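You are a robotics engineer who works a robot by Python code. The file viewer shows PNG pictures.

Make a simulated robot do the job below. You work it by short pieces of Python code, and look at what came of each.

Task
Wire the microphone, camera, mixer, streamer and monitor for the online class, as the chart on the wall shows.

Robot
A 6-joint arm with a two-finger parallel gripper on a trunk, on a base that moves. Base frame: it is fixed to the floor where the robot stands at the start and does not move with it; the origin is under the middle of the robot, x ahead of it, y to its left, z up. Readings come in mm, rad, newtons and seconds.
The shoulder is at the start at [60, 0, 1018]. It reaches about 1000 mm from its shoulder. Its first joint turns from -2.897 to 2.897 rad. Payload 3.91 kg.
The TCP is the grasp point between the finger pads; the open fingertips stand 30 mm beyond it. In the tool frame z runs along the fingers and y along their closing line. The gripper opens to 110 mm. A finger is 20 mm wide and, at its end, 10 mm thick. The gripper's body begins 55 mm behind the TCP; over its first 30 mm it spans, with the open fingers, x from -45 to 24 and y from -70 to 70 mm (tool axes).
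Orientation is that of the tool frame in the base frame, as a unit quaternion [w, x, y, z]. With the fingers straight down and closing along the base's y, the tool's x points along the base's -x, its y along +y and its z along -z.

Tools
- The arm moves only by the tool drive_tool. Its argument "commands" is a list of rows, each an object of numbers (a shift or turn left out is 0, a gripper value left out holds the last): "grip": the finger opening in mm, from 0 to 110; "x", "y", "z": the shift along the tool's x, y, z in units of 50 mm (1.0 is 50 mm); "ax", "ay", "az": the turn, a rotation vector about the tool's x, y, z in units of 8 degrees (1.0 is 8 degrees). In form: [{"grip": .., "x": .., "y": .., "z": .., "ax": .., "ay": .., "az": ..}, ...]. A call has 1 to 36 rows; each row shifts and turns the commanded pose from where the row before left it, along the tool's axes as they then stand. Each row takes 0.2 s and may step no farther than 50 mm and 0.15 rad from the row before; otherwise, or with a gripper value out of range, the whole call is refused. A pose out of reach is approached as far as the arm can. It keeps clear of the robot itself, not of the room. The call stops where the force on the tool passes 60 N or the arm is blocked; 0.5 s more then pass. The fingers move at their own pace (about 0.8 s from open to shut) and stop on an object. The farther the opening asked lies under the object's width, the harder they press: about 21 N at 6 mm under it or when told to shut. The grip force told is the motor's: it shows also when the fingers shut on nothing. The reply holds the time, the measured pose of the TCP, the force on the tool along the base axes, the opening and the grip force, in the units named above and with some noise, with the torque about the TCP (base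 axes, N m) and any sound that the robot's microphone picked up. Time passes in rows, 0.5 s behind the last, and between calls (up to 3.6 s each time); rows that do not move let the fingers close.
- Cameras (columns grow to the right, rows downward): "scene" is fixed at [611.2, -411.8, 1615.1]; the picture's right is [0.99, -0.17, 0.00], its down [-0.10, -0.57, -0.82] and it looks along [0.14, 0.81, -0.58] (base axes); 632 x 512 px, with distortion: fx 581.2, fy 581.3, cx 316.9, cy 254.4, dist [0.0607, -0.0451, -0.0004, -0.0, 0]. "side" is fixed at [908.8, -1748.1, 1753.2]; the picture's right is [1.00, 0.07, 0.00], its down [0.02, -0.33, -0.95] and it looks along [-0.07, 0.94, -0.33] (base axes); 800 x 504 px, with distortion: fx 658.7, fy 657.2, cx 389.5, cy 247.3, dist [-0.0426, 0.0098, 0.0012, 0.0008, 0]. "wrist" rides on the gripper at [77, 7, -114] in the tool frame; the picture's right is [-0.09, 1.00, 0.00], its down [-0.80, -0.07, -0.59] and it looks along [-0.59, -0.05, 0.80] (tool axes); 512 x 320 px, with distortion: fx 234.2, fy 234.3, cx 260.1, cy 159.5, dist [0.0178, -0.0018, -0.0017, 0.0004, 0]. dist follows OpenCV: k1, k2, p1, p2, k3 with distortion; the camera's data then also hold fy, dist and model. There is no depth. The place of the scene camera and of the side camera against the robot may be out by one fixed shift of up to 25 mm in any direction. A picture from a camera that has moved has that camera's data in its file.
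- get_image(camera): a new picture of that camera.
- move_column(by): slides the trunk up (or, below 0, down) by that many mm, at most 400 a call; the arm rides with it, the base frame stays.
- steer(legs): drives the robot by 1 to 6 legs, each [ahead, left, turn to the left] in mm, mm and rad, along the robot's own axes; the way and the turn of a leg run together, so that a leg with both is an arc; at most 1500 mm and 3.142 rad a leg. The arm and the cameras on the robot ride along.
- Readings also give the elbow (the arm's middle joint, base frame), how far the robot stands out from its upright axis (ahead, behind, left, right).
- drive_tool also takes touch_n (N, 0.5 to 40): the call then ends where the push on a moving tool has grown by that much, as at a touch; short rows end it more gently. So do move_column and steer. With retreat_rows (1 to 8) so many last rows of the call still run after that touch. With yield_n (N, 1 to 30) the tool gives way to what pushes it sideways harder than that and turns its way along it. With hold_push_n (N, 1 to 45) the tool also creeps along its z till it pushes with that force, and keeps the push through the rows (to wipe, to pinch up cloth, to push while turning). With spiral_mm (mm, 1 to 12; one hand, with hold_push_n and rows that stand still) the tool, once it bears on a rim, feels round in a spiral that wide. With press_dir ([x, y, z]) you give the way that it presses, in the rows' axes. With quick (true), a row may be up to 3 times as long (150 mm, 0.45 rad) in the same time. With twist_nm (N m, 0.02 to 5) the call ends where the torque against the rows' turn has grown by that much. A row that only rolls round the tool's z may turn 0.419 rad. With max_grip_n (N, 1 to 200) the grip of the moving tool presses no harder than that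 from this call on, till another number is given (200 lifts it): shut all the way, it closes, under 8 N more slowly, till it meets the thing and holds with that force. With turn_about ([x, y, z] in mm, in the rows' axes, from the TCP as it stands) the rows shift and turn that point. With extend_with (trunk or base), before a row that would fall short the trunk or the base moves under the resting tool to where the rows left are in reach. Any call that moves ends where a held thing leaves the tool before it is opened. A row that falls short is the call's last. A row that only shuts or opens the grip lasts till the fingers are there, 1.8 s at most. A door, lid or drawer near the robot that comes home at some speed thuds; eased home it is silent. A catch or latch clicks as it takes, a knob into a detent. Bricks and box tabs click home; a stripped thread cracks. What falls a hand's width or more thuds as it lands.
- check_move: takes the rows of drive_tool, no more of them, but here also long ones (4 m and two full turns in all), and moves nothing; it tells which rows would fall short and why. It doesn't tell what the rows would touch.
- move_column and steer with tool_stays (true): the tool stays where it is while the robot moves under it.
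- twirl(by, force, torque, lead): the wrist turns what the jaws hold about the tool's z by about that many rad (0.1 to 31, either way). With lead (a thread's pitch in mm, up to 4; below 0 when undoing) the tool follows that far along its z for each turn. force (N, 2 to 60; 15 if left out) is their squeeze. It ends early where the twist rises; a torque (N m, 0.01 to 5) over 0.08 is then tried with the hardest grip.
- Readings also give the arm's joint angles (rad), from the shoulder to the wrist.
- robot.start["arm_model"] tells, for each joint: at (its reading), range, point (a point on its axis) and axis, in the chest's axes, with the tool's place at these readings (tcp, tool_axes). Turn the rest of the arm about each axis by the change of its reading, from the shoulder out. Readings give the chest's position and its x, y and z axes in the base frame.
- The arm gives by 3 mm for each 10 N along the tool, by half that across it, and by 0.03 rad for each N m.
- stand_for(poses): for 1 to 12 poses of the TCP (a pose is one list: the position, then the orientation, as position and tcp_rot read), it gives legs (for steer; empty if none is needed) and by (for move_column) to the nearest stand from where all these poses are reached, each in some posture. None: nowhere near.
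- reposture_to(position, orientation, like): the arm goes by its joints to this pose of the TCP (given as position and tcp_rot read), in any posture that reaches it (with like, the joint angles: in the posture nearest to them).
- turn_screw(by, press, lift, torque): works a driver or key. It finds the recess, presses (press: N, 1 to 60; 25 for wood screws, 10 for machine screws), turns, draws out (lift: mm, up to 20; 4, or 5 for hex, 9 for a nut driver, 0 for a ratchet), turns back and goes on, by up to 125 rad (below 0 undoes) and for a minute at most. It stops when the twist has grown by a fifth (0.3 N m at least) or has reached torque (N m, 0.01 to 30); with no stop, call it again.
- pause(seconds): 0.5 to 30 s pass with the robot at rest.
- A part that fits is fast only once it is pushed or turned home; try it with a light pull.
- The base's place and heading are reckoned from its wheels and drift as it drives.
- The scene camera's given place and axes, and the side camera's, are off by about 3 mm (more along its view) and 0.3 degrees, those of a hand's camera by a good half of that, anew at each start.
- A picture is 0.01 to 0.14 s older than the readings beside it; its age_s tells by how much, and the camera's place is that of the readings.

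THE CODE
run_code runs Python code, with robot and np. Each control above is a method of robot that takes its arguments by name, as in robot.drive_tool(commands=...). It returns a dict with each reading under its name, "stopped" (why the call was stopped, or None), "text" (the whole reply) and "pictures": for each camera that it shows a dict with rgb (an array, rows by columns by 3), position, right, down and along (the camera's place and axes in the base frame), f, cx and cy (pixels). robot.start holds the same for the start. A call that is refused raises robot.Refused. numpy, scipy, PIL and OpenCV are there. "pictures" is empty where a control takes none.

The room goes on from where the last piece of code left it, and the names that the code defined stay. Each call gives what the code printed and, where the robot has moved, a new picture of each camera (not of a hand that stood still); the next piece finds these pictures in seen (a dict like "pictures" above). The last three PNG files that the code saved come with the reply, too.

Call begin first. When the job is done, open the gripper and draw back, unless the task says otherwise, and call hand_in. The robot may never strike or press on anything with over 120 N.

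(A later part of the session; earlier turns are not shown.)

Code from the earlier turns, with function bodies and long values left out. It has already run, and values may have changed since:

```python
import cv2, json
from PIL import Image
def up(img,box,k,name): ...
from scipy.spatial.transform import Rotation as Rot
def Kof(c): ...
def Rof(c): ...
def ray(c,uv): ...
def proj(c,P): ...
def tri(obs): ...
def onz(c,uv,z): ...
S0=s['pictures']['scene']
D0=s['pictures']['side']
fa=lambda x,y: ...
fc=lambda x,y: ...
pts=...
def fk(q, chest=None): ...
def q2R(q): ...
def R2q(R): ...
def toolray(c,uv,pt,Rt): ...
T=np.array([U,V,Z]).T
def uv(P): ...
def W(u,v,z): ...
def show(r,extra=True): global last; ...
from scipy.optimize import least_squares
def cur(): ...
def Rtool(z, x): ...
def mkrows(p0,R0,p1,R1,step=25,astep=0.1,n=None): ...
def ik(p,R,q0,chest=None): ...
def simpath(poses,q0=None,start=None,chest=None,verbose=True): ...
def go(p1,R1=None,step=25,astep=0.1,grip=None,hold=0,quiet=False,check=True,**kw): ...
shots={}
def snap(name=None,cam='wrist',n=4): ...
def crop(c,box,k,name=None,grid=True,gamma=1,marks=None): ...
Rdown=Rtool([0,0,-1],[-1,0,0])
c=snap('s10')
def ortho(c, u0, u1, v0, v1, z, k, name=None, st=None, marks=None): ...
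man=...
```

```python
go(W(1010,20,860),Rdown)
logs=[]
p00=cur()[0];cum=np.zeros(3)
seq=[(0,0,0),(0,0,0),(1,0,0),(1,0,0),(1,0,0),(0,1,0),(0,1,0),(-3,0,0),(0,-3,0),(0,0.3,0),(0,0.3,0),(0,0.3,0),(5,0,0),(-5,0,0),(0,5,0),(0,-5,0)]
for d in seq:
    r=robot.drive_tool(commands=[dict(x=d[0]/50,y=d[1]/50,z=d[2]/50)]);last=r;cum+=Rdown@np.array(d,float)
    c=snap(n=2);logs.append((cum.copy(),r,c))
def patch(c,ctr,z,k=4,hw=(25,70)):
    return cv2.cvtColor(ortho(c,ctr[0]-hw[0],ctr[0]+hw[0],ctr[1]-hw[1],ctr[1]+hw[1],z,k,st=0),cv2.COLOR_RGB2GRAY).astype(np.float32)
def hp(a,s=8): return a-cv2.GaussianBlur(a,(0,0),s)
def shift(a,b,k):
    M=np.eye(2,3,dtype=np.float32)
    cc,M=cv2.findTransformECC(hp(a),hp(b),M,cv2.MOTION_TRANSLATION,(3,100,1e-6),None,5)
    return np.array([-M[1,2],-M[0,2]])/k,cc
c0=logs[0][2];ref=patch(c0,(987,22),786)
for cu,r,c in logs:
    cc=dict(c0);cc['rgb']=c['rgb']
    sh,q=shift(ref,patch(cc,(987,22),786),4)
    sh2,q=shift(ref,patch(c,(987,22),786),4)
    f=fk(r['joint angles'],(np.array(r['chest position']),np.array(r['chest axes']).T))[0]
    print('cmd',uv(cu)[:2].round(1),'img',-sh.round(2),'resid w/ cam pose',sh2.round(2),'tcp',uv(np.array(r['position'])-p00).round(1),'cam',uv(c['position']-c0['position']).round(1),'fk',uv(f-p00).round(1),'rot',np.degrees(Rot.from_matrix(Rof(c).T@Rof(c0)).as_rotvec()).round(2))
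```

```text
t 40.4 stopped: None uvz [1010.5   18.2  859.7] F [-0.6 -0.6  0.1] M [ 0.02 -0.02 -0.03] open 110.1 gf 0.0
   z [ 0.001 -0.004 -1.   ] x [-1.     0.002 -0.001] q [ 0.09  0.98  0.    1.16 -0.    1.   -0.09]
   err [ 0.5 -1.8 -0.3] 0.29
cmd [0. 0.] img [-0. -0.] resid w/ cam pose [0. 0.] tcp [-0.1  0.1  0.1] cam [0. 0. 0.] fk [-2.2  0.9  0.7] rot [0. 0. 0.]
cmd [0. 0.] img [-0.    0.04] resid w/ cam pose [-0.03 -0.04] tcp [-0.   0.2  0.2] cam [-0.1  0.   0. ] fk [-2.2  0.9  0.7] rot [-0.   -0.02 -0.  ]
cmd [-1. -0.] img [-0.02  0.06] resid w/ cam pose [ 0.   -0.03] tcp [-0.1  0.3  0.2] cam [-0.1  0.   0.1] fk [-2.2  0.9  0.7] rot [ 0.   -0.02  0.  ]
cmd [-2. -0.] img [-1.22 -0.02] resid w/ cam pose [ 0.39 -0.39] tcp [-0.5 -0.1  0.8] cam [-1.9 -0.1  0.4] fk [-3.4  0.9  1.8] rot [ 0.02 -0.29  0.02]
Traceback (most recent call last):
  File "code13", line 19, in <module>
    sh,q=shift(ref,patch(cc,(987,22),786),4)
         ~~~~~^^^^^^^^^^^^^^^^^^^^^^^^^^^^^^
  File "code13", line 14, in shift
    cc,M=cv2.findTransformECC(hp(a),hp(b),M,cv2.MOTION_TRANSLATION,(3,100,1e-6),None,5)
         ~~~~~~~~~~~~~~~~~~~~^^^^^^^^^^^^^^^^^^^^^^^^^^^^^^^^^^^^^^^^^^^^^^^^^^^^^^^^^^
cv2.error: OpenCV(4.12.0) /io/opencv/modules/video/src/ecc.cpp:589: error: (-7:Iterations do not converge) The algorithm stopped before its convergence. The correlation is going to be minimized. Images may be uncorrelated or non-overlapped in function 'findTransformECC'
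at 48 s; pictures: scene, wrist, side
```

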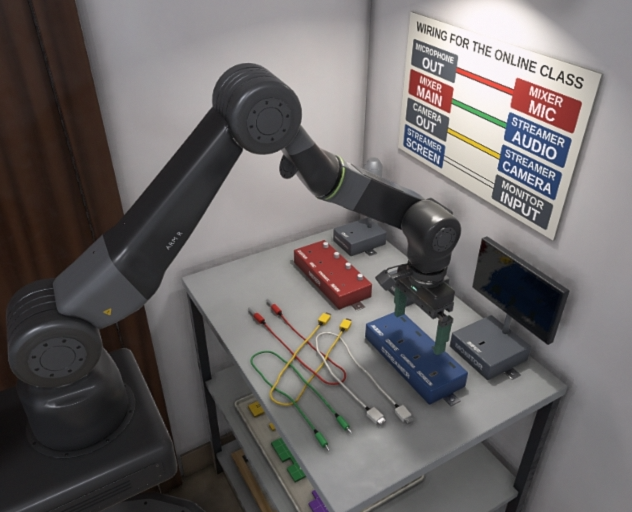

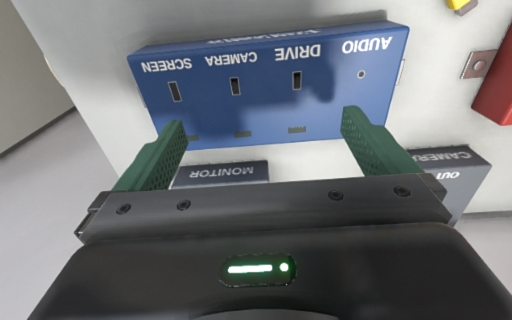

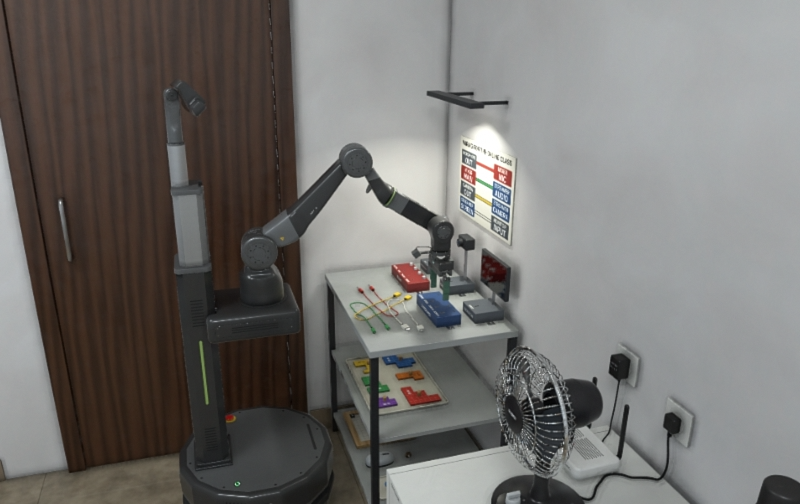

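```python
def shift(a,b,k,m=40):
    t=hp(a)[m:-m,m:-m];res=cv2.matchTemplate(hp(b),t,cv2.TM_CCOEFF_NORMED)
    y,x=np.unravel_index(res.argmax(),res.shape)
    def sp(l,c,r): return .5*(l-r)/(l-2*c+r)
    dx=sp(*res[y,x-1:x+2]) if 0<x<res.shape[1]-1 else 0;dy=sp(*res[y-1:y+2,x]) if 0<y<res.shape[0]-1 else 0
    return np.array([-(y+dy-m),-(x+dx-m)])/k,res.max()
ref=patch(c0,(987,22),786,hw=(30,70))
for cu,r,c in logs:
    cc=dict(c0);cc['rgb']=c['rgb']
    sh,q=shift(ref,patch(cc,(987,22),786,hw=(30,70)),4)
    sh2,q=shift(ref,patch(c,(987,22),786,hw=(30,70)),4)
    f=fk(r['joint angles'],(np.array(r['chest position']),np.array(r['chest axes']).T))[0]
    print('cmd',uv(cu)[:2].round(1),'img',-sh.round(2),'resid',sh2.round(2),'tcp',uv(np.array(r['position'])-p00).round(1),'cam',uv(c['position']-c0['position']).round(1),'fk',uv(f-p00).round(1),'rot',np.degrees(Rot.from_matrix(Rof(c).T@Rof(c0)).as_rotvec()).round(2))
```

```text
cmd [0. 0.] img [-0. -0.] resid [0. 0.] tcp [-0.1  0.1  0.1] cam [0. 0. 0.] fk [-2.2  0.9  0.7] rot [0. 0. 0.]
cmd [0. 0.] img [-0.01  0.04] resid [-0.03 -0.03] tcp [-0.   0.2  0.2] cam [-0.1  0.   0. ] fk [-2.2  0.9  0.7] rot [-0.   -0.02 -0.  ]
cmd [-1. -0.] img [-0.02  0.06] resid [ 0.01 -0.03] tcp [-0.1  0.3  0.2] cam [-0.1  0.   0.1] fk [-2.2  0.9  0.7] rot [ 0.   -0.02  0.  ]
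cmd [-2. -0.] img [-1.25 -0.01] resid [ 0.42 -0.39] tcp [-0.5 -0.1  0.8] cam [-1.9 -0.1  0.4] fk [-3.4  0.9  1.8] rot [ 0.02 -0.29  0.02]
cmd [-3. -0.] img [-3.85  0.24] resid [ 0.31 -1.4 ] tcp [-4.1  0.3 -0.2] cam [-4.1 -1.1  0.7] fk [-5.6  1.1  0.6] rot [ 0.03 -0.1  -0.01]
cmd [-3.  1.] img [-3.66  0.41] resid [ 0.34 -1.33] tcp [-3.9  0.5 -0.2] cam [-3.9 -0.9  0.8] fk [-5.5  1.2  0.5] rot [ 0.03 -0.1  -0.01]
cmd [-3.  2.] img [-2.97  1.83] resid [ 0.41 -1.38] tcp [-2.3  1.4  0.2] cam [-3.3  1.1  1.3] fk [-4.8  2.3  1.1] rot [-0.09 -0.18 -0.1 ]
cmd [-0.  2.] img [-0.64  2.13] resid [-0.27 -1.72] tcp [-1.1  1.7 -0.2] cam [-1.1  0.7  0.1] fk [-2.2  3.3  1.1] rot [-0.04 -0.08 -0.02]
cmd [-0. -1.] img [-0.9  -0.69] resid [-1.99 -1.71] tcp [-1.2 -0.5 -0.2] cam [-2.8 -1.9 -0.2] fk [-2.7  0.2  0.2] rot [-0.12 -0.03 -0.07]
cmd [-0.  -0.7] img [-0.55 -0.43] resid [-0.91 -1.31] tcp [-1.  -1.4  1.1] cam [-2.1 -1.2  0.1] fk [-2.9  0.3  1.5] rot [-0.09 -0.22  0.07]
cmd [-0.  -0.4] img [-0.49 -0.36] resid [-0.92 -1.41] tcp [-0.9 -1.4  1.1] cam [-2.  -1.3  0. ] fk [-2.9  0.4  1.4] rot [-0.09 -0.21  0.07]
cmd [-0.  -0.1] img [0.2 0.3] resid [-0.23 -1.09] tcp [ 0.7 -0.1 -0.3] cam [-0.4 -0.5  0.5] fk [-2.4  0.9  0.7] rot [-0.04 -0.1  -0.07]
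cmd [-5.  -0.1] img [-4.91  0.72] resid [ 0.31 -0.53] tcp [-5.4  1.2  0. ] cam [-5.3  0.3  1.8] fk [-7.   1.3  1.1] rot [-0.02 -0.09  0.05]
cmd [-0.  -0.1] img [-0.15  0.48] resid [-0.16 -0.95] tcp [-0.7  0.9  1.4] cam [-0.8 -0.2  1.3] fk [-2.   0.8  0.7] rot [-0.04 -0.09 -0.03]
cmd [-0.   4.9] img [-0.47  4.4 ] resid [-0.53 -1.74] tcp [0.2 4.4 1.8] cam [-2.   3.1  1.8] fk [-2.5  4.8  1.9] rot [-0.05 -0.2  -0.04]
cmd [-0.  -0.1] img [-0.46  0.45] resid [-0.27 -1.76] tcp [-0.7  0.9  0. ] cam [-1.1 -1.1  0.1] fk [-2.7  0.9  1.4] rot [-0.02 -0.1  -0.05]
at 48 s; pictures: none, as the robot has not moved
```

```python
allc=list(shots.values())+[l[2] for l in logs[3::2]]
offs=[]
for c in shots.values(): offs.append(np.r_[c['tcp'][1].T@(c['position']-c['tcp'][0]),Rot.from_matrix(c['tcp'][1].T@Rof(c).T).as_rotvec()])
for cu,r,c in logs[2:]: offs.append(np.r_[q2R(r['tcp_rot']).T@(c['position']-r['position']),Rot.from_matrix(q2R(r['tcp_rot']).T@Rof(c).T).as_rotvec()])
offs=np.array(offs);print(offs.mean(0),offs.std(0))
CP=offs.mean(0)[:3];CR=Rot.from_rotvec(offs.mean(0)[3:]).as_matrix()  # camera in tool; columns right, down, along
print(CR.T)
def meas(r):
    p=np.array(r['position'],float);R=q2R(r['tcp_rot'])
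    if r.get('pictures') and 'wrist' in r['pictures']:
        c=r['pictures']['wrist'];R2=Rof(c).T@CR.T
        R=R@Rot.from_rotvec(Rot.from_matrix(R.T@R2).as_rotvec()/2).as_matrix()
        p=(p+np.array(c['position'])-R@CP)/2
    return p,R
CMD=[np.mean([np.array(r['position'])-cu for cu,r,c in logs],0)+logs[-1][0],Rdown.copy()]
CMD[1]=Rot.from_matrix([q2R(r['tcp_rot']) for cu,r,c in logs]).mean().as_matrix()
def cur(): return CMD[0].copy(),CMD[1].copy()
def blend(r,g):
    p,R=meas(r);CMD[0]=CMD[0]+g*(p-CMD[0]);CMD[1]=CMD[1]@Rot.from_rotvec(g*Rot.from_matrix(CMD[1].T@R).as_rotvec()).as_matrix()
def drive(rows,g=0.2,**kw):
    global last
    r=robot.drive_tool(commands=rows,**kw);last=r
    for w in rows:
        CMD[0]=CMD[0]+CMD[1]@np.array([w.get(a,0) for a in 'xyz'])*50
        CMD[1]=CMD[1]@Rot.from_rotvec(np.radians(8)*np.array([w.get(a,0) for a in ('ax','ay','az')])).as_matrix()
    if r['stopped'] or 'hold_push_n' in kw or 'yield_n' in kw or np.linalg.norm(meas(r)[0]-CMD[0])>6: g=1
    blend(r,g);return r
def go(p1,R1=None,step=25,astep=0.1,grip=None,hold=0,quiet=False,check=True,g=0.2,**kw):
    p0,R0=cur()
    if R1 is None: R1=R0
    p1=np.array(p1,float)
    if check:
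        ok,_=simpath([(p1,R1)],verbose=False)
        if not ok:
            simpath([(p1,R1)]);raise RuntimeError('path not ok')
    rows=mkrows(p0,R0,p1,R1,step,astep)+[dict(x=0.) for _ in range(hold)]
    if grip is not None: rows[0]['grip']=float(grip)
    while rows:
        r=drive(rows[:36],g=g,**kw);rows=rows[36:]
        if r['stopped']: break
    if not quiet or r['stopped']:
        show(r);p,R=meas(r);print('   err',uv(p-p1).round(1),np.degrees(Rot.from_matrix(R@R1.T).magnitude()).round(2))
    return r
def grip(w,**kw):
    r=drive([dict(grip=float(w))],g=0,**kw);show(r,False);return r
def setpose(c,p,R):
    c['position']=p+R@CP;M=R@CR;c['right'],c['down'],c['along']=M[:,0],M[:,1],M[:,2]
def snap(name=None,cam='wrist',n=4):
    cs=[robot.get_image(camera=cam)['pictures'][cam] for _ in range(n)]
    c=dict(cs[-1]);c['f32']=np.mean([x['rgb'].astype(np.float32) for x in cs],0);c['rgb']=c['f32'].round().astype(np.uint8)
    c['opening']=last['opening'];c['cmd']=cur()
    if cam=='wrist':
        pm,Rm=meas(last);p,R=cur()
        p=p+.3*(pm-p);R=R@Rot.from_rotvec(.4*Rot.from_matrix(R.T@Rm).as_rotvec()).as_matrix()
        c['tcp']=(p,R);setpose(c,p,R)
    else:
        c['position']=np.array(c['position'])+FIX.get(cam,0)
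    if name: shots[name]=c
    return c
FIX={}
a=ortho(shots['s3'],1080,1160,-90,30,786,5);b=ortho(shots['s6'],1080,1160,140,260,786,5);cc=ortho(shots['s8'],1080,1160,360,480,786,5)
Image.fromarray(np.hstack([cc,b,a])).save('a.png')
ortho(shots['s12'],690,940,-200,200,757,3.4,'b.png',st=20)
```

```text
[  76.624    5.408 -114.44    -0.481   -0.525    1.596] [0.71  0.94  0.797 0.001 0.002 0.002]
[[-0.087  0.996  0.   ]
 [-0.801 -0.07  -0.594]
 [-0.592 -0.052  0.804]]
at 48 s; pictures: a.png, b.png
```

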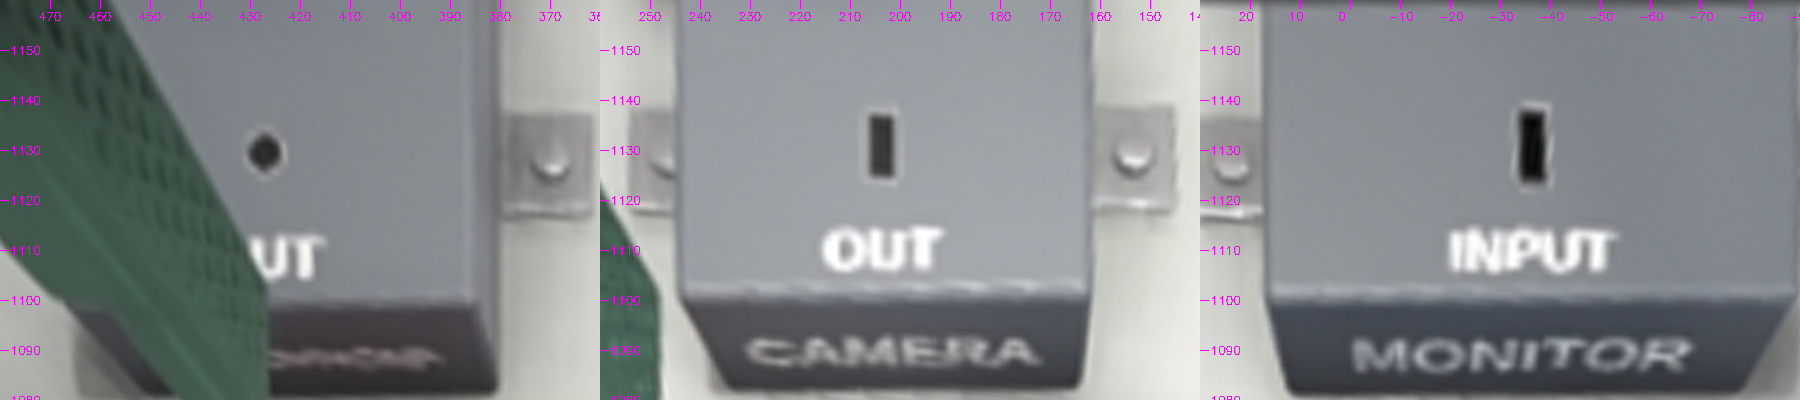

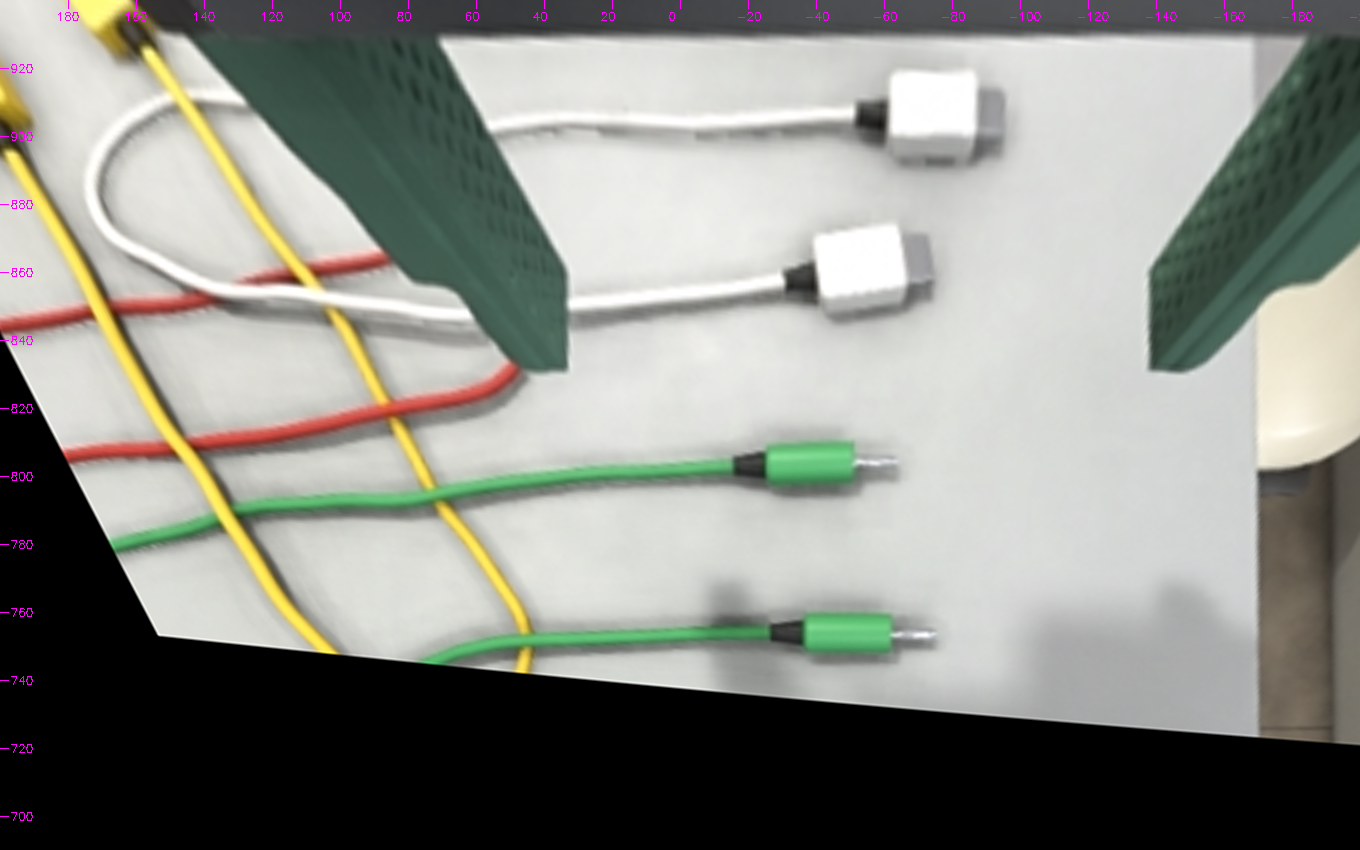

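```python
SOCK={'SCREEN':(996.3,-52.3,786),'CAMERA':(996.1,-2.4,786),'DRIVE':(995.8,47.5,786),'AUDIO':(995.5,97.5,786),'MAIN':(995.1,257.5,786),'PHONES':(995,307.3,786),'MIC':(994.8,357.3,786),'GUITAR':(994.6,407.3,786),'INPUT':(1131,-36.5,786),'COUT':(1131,203.8,786),'MOUT':(1129.6,427,786)}
px={'SCREEN':(814,695),'CAMERA':(746,629),'DRIVE':(681,566),'AUDIO':(622,507),'MAIN':(452,341),'PHONES':(405,294),'MIC':(361,249),'GUITAR':(319,206),'INPUT':(1006,572),'COUT':(705,316),'MOUT':(487,130)}
def adj(c,x):
    c=dict(c);c['position']=np.array(c['position'])+x[:3];M=Rot.from_rotvec(x[3:]).as_matrix()@Rof(c).T
    c['right'],c['down'],c['along']=M[:,0],M[:,1],M[:,2];return c
def fitcam(c,P,p):
    f=lambda x:np.r_[((proj(adj(c,x),P)-p)/.3).ravel(),x[:3]/25,x[3:]/.01]
    o=least_squares(f,np.zeros(6),x_scale=[1,1,1,.001,.001,.001]);print(o.x[:3],np.degrees(o.x[3:]),np.abs(o.fun[:-6]).max()*.3);return o.x
xs=fitcam(S0,np.array([W(*SOCK[k]) for k in px]),np.array([fa(*px[k]) for k in px]))
pd={'SCREEN':(659,962),'CAMERA':(631,933),'DRIVE':(605,906),'INPUT':(833,930),'COUT':(705,806),'MOUT':(602,706),'MAIN':(512,798)}
xd=fitcam(D0,np.array([W(*SOCK[k]) for k in pd]),np.array([fc(*pd[k]) for k in pd]))
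S1=adj(S0,xs);D1=adj(D0,xd)
for k,(a,b) in pts.items():
    P,e=tri([(S1,fa(*a)),(D1,fc(*b))]);print(k,uv(P).round(1),e)
for k,a,b in [('tabL',(182,276),fc(77,768)),('tabRB',(568,388),fc(1040,1055)),('mictop',(373.5,158),fc(668,478)),('camlens',fa(768,73),fc(742,612)),('camtop',(434,205),fc(782,580))]:
    P,e=tri([(S1,a),(D1,b)]);print(k,uv(P).round(1),e)
go(W(950,60,950),Rtool([.5,0,-.866],[-1,0,0]))
snap('o1');crop(shots['o1'],(0,0,512,200),2.7,'a.png')
go(W(950,260,950),Rtool([.5,0,-.866],[-1,0,0]))
snap('o2');crop(shots['o2'],(0,0,512,200),2.7,'b.png')
```

```text
[ -2.913   8.478 -17.996] [-0.224 -0.046  0.318] 0.37373689938743837
[ 18.489  16.524 -25.481] [-0.174 -0.181  0.427] 0.38856659441336205
g1 [755.8 -50.  753.6] [1.0, 1.0]
g2 [807.9 -37.2 750.7] [0.85, 0.85]
w1 [867.3 -53.4 751.6] [1.02, 1.02]
w2 [913.3 -75.1 751.2] [0.56, 0.56]
y1 [920.8 215.3 751.3] [0.41, 0.41]
y2 [949.8 175.5 752.8] [0.07, 0.07]
r1 [800.2 292.  750.3] [0.16, 0.16]
r2 [845.  296.1 752.3] [0.56, 0.56]
st_c1 [972.9 -75.9 776.6] [0.47, 0.47]
st_c2 [1059.   -74.5  773.3] [3.4, 3.4]
st_c3 [968.6 125.7 785.6] [1.31, 1.31]
st_c4 [1052.4  125.5  784.3] [1.14, 1.14]
mon [1131.7  -36.1  785.9] [0.17, 0.17]
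cam [1132.   204.7  784.5] [0.15, 0.15]
mic [1129.4  426.4  786.7] [0.07, 0.07]
mixc [969.2 235.2 778.8] [1.17, 1.17]
mixc2 [965.5 431.2 785.4] [0.29, 0.29]
monTL [1190.6   62.2  957.4] [0.74, 0.74]
monB [1194.9 -134.2  836. ] [0.73, 0.73]
tabL [712.6 534.7 736.8] [0.14, 0.14]
tabRB [1219.2 -182.4  747.6] [0.39, 0.39]
mictop [1181.5  424.5  979.4] [1.66, 1.66]
camlens [1156.8  205.3  938.3] [0.43, 0.43]
camtop [1188.4  206.5  960.1] [0.31, 0.31]
t 49.8 stopped: None uvz [949.9  60.3 950.7] F [-0.6  0.  -0.1] M [ 0.01 -0.01  0.01] open 110.1 gf 0.1
   z [ 0.499 -0.    -0.867] x [-0.867  0.    -0.499] q [ 0.02  0.59  0.    1.69  0.04  0.34 -0.05]
   err [-0.1  0.3  0.7] 0.07
t 52.0 stopped: None uvz [948.1 259.1 949.4] F [-0.4 -0.1 -0.4] M [ 0.01 -0.01  0.02] open 110.1 gf 0.0
   z [ 0.5   -0.002 -0.866] x [-0.866 -0.001 -0.5  ] q [-0.39  0.62  0.    1.76 -0.64  0.33  0.95]
   err [-1.9 -0.9 -0.6] 0.14
at 52 s; pictures: scene, wrist, side, a.png, b.png
```

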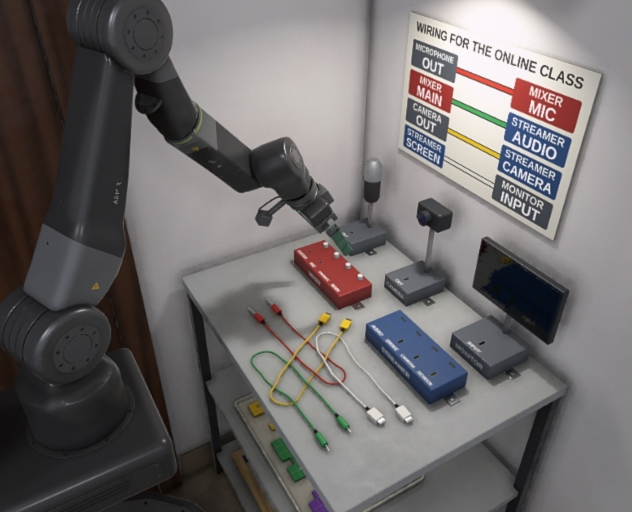

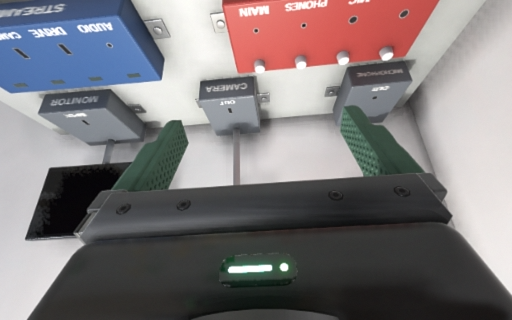

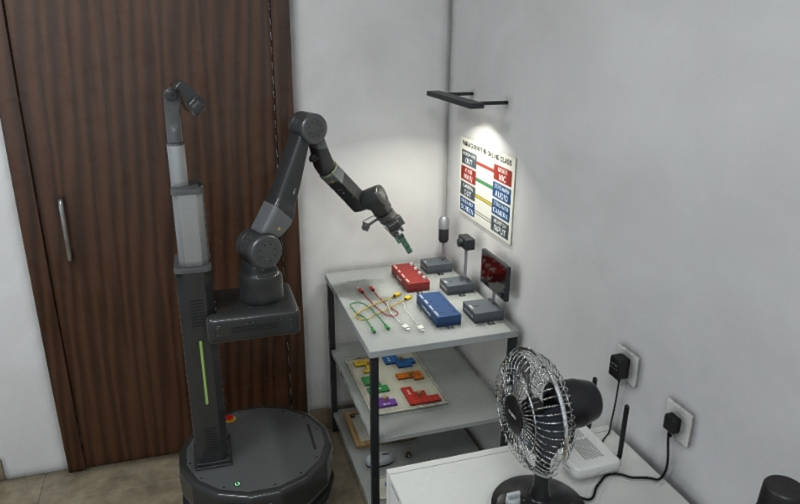

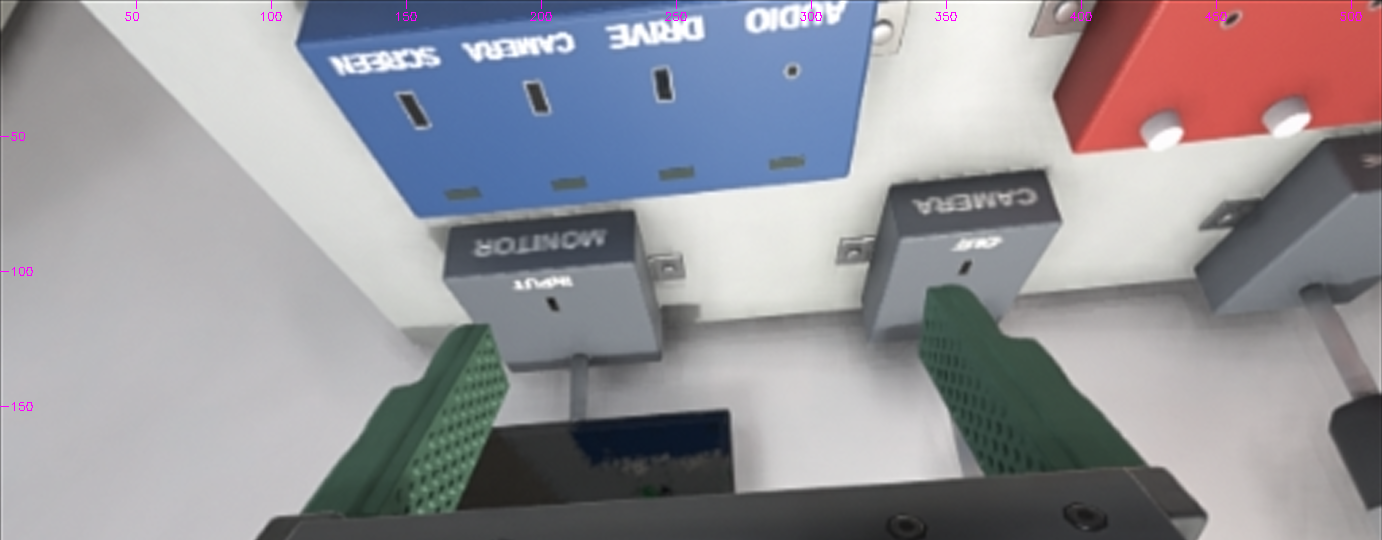

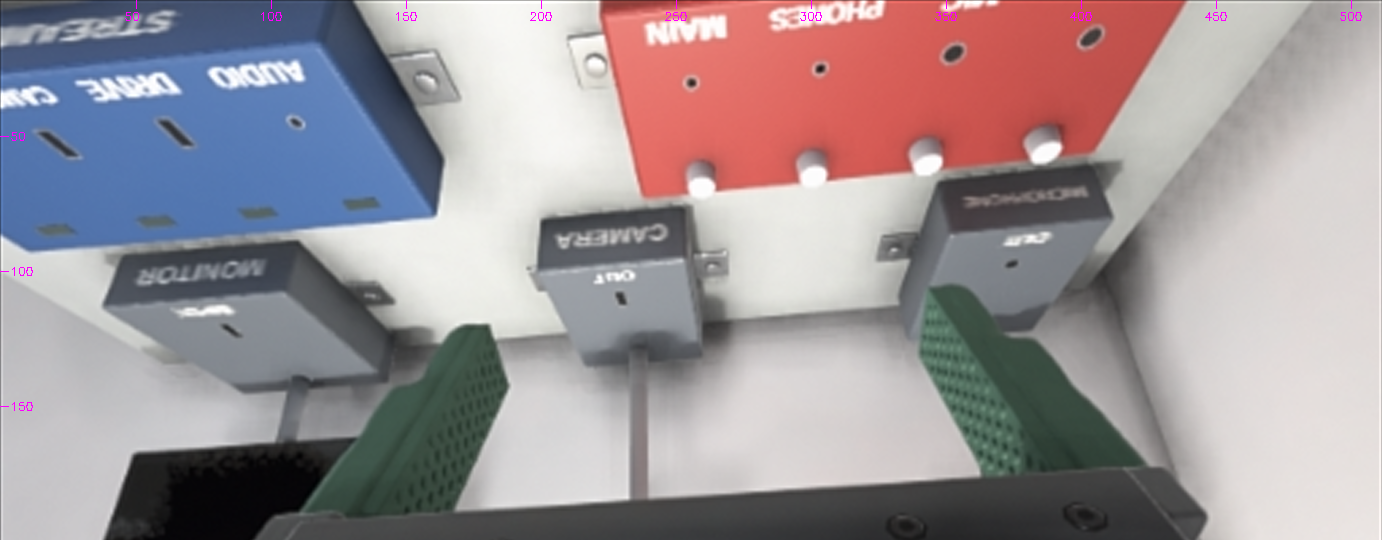

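```python
def fixcam(c,cam): return adj(c,xs if cam=='scene' else xd)
_snap=snap
def snap(name=None,cam='wrist',n=4):
    c=_snap(None,cam,n)
    if cam!='wrist': c=fixcam(c,cam)
    if name: shots[name]=c
    return c
go(W(850,100,1000),Rdown,quiet=True)
Rprof=Rtool([0,-.3,-.95],[-.9,.42,0])
go(W(690,-170,1170),Rprof,grip=0)
c=snap('prof',cam='scene');p,R=cur()
mk=[p+R@np.array(x,float) for x in [(0,0,0),(10,0,30),(-10,0,30),(24,-50,-55),(-24,-50,-55),(-45,-50,-75),(24,-50,-75),(-45,-50,-110),(77,7,-114),(0,0,-205)]]
m=proj(c,mk);print(m)
x0,y0=m[0]-(130,240)
crop(c,(x0,y0,x0+250,y0+290),4,'a.png',marks=m,gamma=.7)
c=snap('closed')
m=proj(c,[c['tcp'][0]+c['tcp'][1]@np.array(x,float) for x in [(10,0,30),(10,10,30),(10,-10,30),(10,0,0),(24,0,-55)]]);print(m)
crop(c,(210,90,310,190),10,'b.png',marks=m)
```

```text
t 58.8 stopped: None uvz [ 690.9 -171.6 1169.3] F [-0.2 -1.1 -0.2] M [0.01 0.01 0.  ] open 0.0 gf 16.6
   z [ 0.006 -0.298 -0.955] x [-0.915  0.384 -0.125] q [ 0.56  0.15  0.    1.56 -0.26  1.26 -0.08]
   err [ 0.9 -1.6 -0.7] 0.42
[[328.862 305.881]
 [324.085 330.981]
 [341.255 327.839]
 [303.282 281.863]
 [349.784 273.51 ]
 [367.647 251.614]
 [300.082 263.671]
 [363.307 218.602]
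 [241.602 220.185]
 [299.243 122.926]]
[[260.738 111.292]
 [275.78  110.065]
 [245.799 112.5  ]
 [260.844 134.23 ]
 [257.718 180.924]]
at 59 s; pictures: scene, wrist, side, a.png, b.png
```

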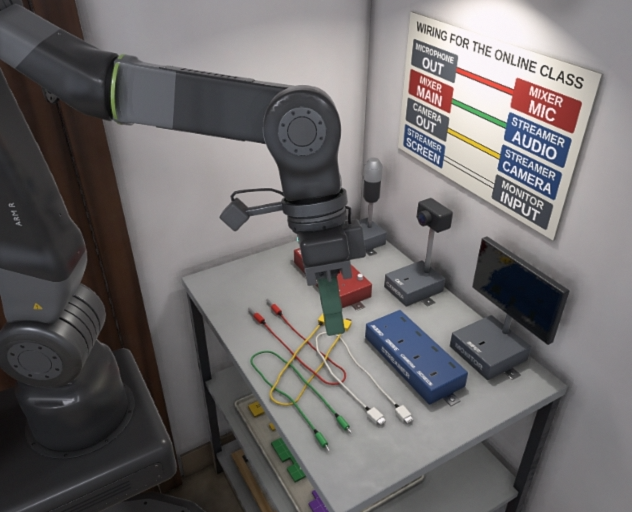

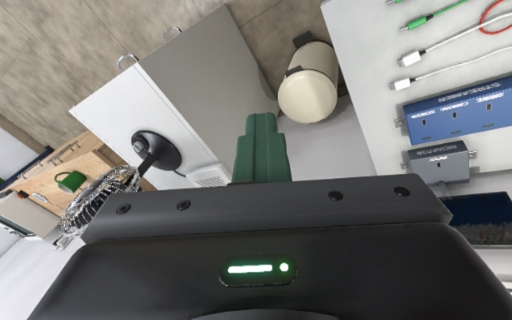

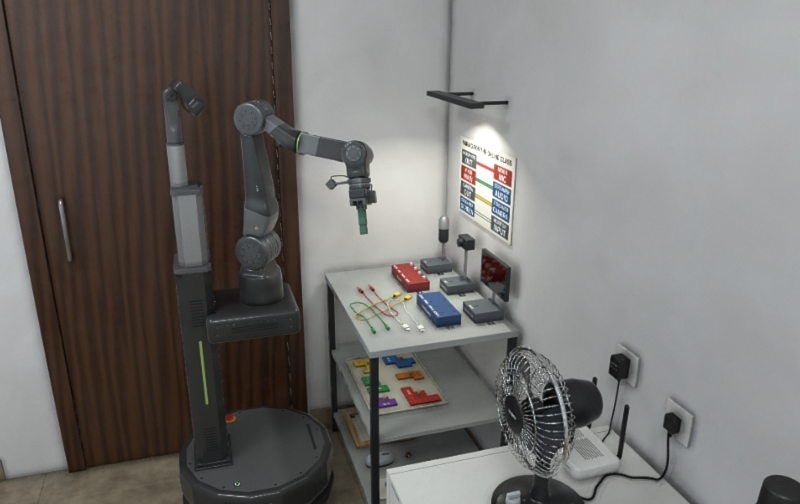

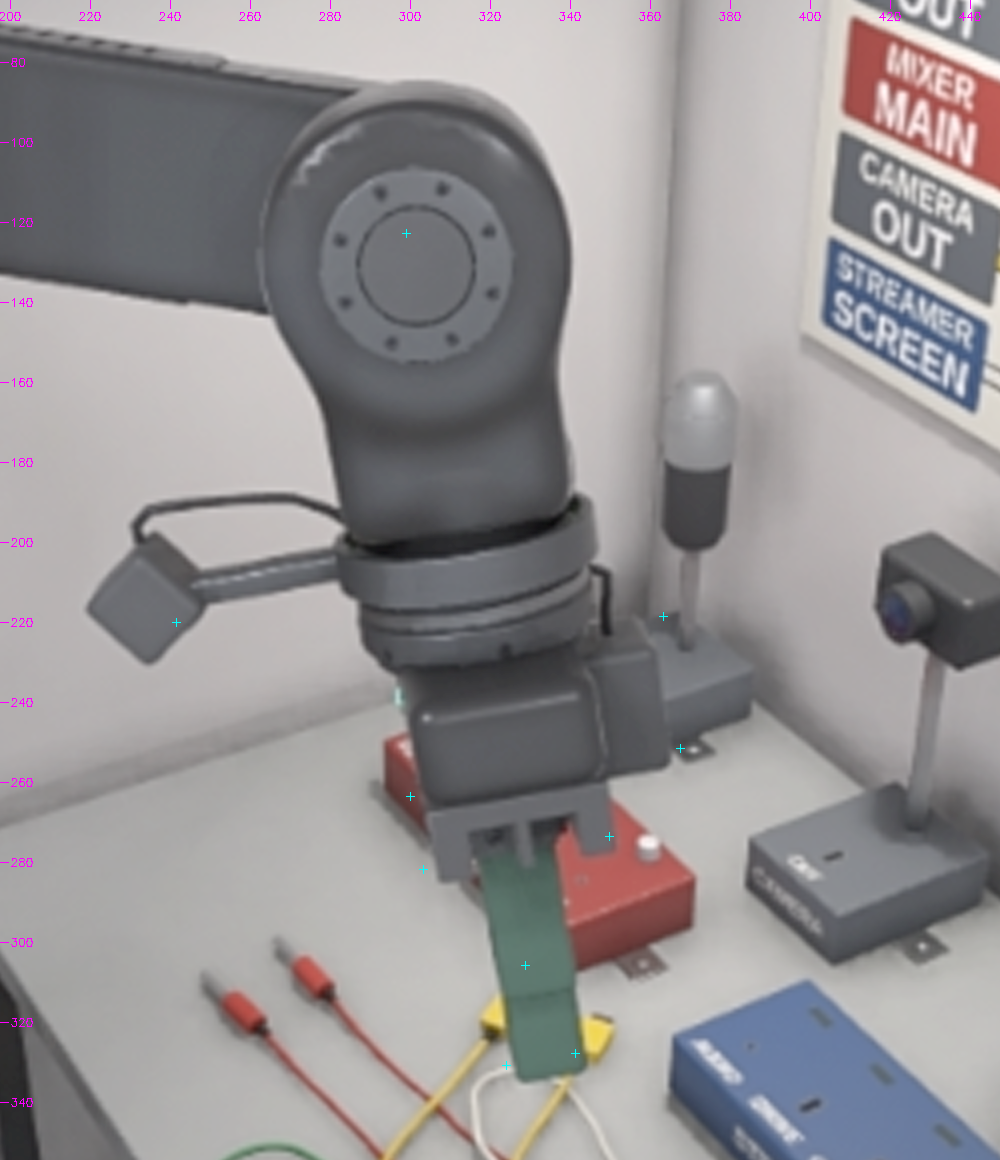

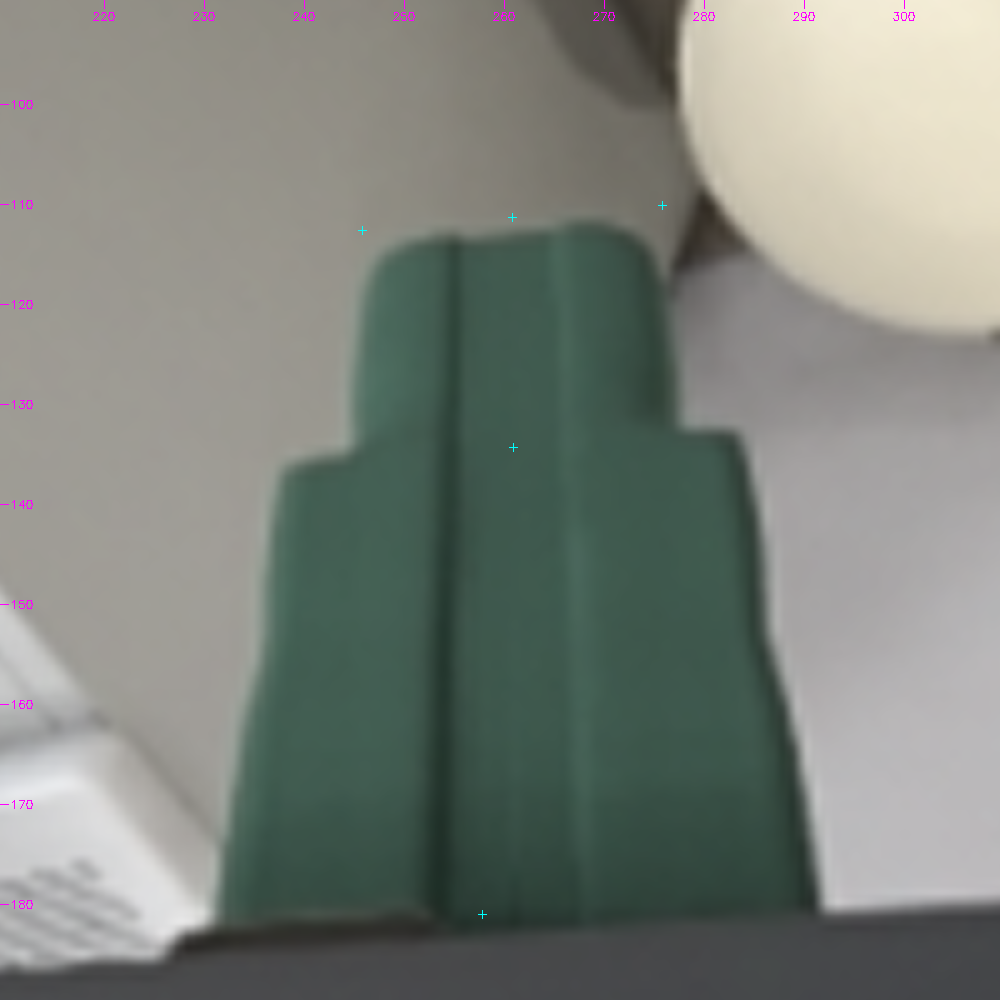

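```python
go(W(830,-130,850),Rdown,quiet=True)
go(W(830,-130,795),Rdown)
r=go(W(830,-130,770),Rdown,step=2,touch_n=2.5)
print(r['text'])
for i in range(2):
    r=robot.pause(seconds=0.5);show(r,False)
go(cur()[0]+[0,0,8],Rdown)
r=go(cur()[0]-[0,0,12],Rdown,step=1,touch_n=2)
go(cur()[0]+[0,0,60],Rdown)
```

```text
t 64.0 stopped: None uvz [ 829.8 -128.1  794.7] F [1.  0.3 0.3] M [0. 0. 0.] open 0.0 gf 16.3
   z [-0.002  0.002 -1.   ] x [-1.     0.002  0.002] q [ 0.43  0.92  0.    1.56  0.    0.66 -0.43]
   err [-0.2  1.9 -0.3] 0.21
t 66.5 stopped: stopped in row 10: the force on the tool changed by as much as was asked; the commanded pose now lies on the row's line, as far along as the tool got uvz [ 831.3 -130.7  780.5] F [ 0.4 -1.3 -0.2] M [0. 0. 0.] open 0.0 gf 16.9
   z [-0.004  0.003 -1.   ] x [-1.     0.002  0.004] q [ 0.44  0.96  0.    1.56  0.    0.63 -0.43]
   err [ 1.3 -0.7 10.5] 0.29
t: 66.5
position: [822.9, 175.9, 780.5]
tcp_rot: [-0.002, -0.181, 0.983, 0.001]
contact_force: [0.9, -1.1, -0.2]
moment: [0.0, 0.0, 0.0]
opening: 0.0
grip_force: 16.9
joint angles: [0.435, 0.956, 0.0, 1.56, 0.002, 0.628, -0.433]
elbow: [657.3, 252.1, 1309.2]
joints allow a turn about the tool's z of: [3.316, -2.443]
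trunk travel left (down, up): [-433.0, 107.0]
robot x, y, heading: [275.9, 254.2, 0.366]
stands out: [567.0, 280.0, 280.0, 323.0]
chest position: [279.7, 253.4, 1017.8]
chest axes: [[0.9343, 0.3564, -0.0013], [-0.3564, 0.9343, 0.0009], [0.0015, -0.0004, 1.0]]
stopped in row 10: the force on the tool changed by as much as was asked; the commanded pose now lies on the row's line, as far along as the tool got
t 67.0 stopped: None uvz [ 831.2 -130.6  780.6] F [0.4 0.6 0.3] M [ 0.03 -0.02  0.01] open 0.0 gf 16.3
t 67.5 stopped: None uvz [ 831.2 -130.6  780.6] F [0.  0.  0.4] M [-0.02 -0.02  0.01] open 0.0 gf 16.6
t 68.1 stopped: None uvz [ 830.4 -130.2  788. ] F [0.4 0.5 0.2] M [0.01 0.01 0.  ] open 0.0 gf 16.6
   z [ 0.004 -0.003 -1.   ] x [-1.    -0.006 -0.004] q [ 0.44  0.94  0.    1.57  0.    0.63 -0.44]
   err [-0.9  0.5 -0.5] 0.41
t 70.7 stopped: stopped in row 11: the force on the tool changed by as much as was asked; the commanded pose now lies on the row's line, as far along as the tool got uvz [ 830.  -131.4  780.2] F [-0.1  0.3  0.6] M [-0.   -0.01  0.  ] open 0.0 gf 16.6
   z [ 0.004 -0.003 -1.   ] x [-1.    -0.006 -0.004] q [ 0.44  0.96  0.    1.57  0.    0.62 -0.44]
   err [-1.1 -0.8  3.8] 0.41
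t 71.8 stopped: None uvz [ 829.1 -129.9  840.7] F [ 0.9 -0.  -0.2] M [-0.01  0.03  0.01] open 0.0 gf 16.2
   z [ 0.002 -0.    -1.   ] x [-1.     0.005 -0.002] q [ 0.43  0.83  0.    1.57  0.    0.74 -0.43]
   err [-0.9  1.5  0.5] 0.29
at 72 s; pictures: scene, wrist, side
```

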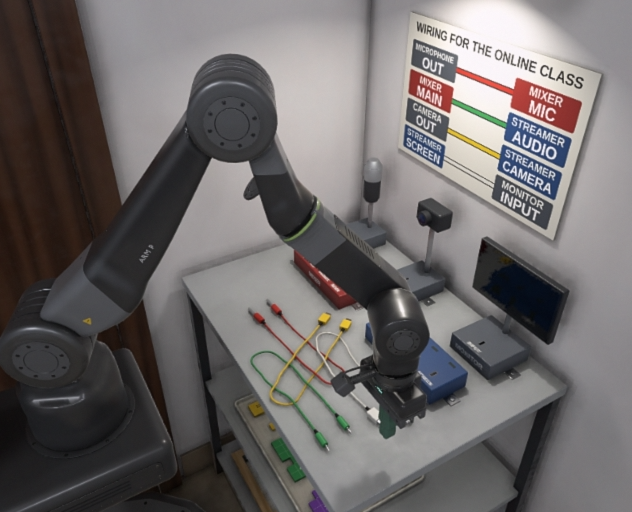

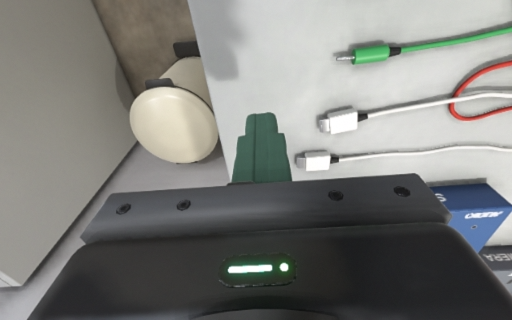

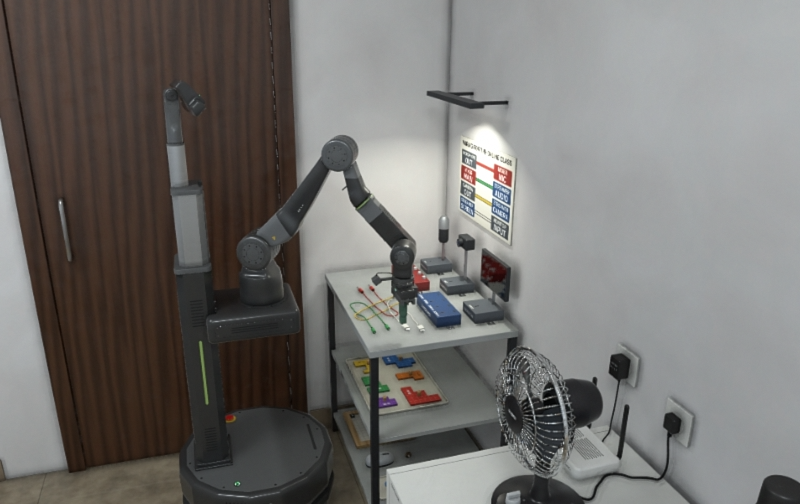

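```python
import re
ZT=750.3
def drive(rows,g=0.2,**kw):
    global last
    r=robot.drive_tool(commands=rows,**kw);last=r
    m=re.search(r'stopped in row (\d+)',r['stopped'] or '');nst=int(m.group(1)) if m and "row's line" in r['stopped'] else None
    for i,w in enumerate(rows):
        d=CMD[1]@np.array([w.get(a,0) for a in 'xyz'])*50;rv=np.radians(8)*np.array([w.get(a,0) for a in ('ax','ay','az')])
        if nst is not None and i+1==nst:
            n=np.linalg.norm(d)
            if n>1e-6: CMD[0]=CMD[0]+d/n*((meas(r)[0]-CMD[0])@d/n)
            break
        CMD[0]=CMD[0]+d;CMD[1]=CMD[1]@Rot.from_rotvec(rv).as_matrix()
    pm,Rm=meas(r)
    if (r['stopped'] and nst is None) or 'hold_push_n' in kw or 'yield_n' in kw or np.linalg.norm(pm-CMD[0])>6 or Rot.from_matrix(Rm@CMD[1].T).magnitude()>.03: g=1
    blend(r,g);return r
def overview(name='a.png',v=150,u=770,z=980,grip=110):
    go(W(u,v,z),Rdown,grip=grip,quiet=True,step=35)
    c=snap('ov');ortho(c,680,1180,-200,540,ZT+3,1.9,name);return c
go(cur()[0]+[0,0,80],quiet=True)
c=overview(u=740,z=1000)
ortho(c,680,1000,-130,380,ZT+3,2.7,'b.png',st=20)
```

```text
at 76 s; pictures: scene, wrist, side, a.png, b.png
```

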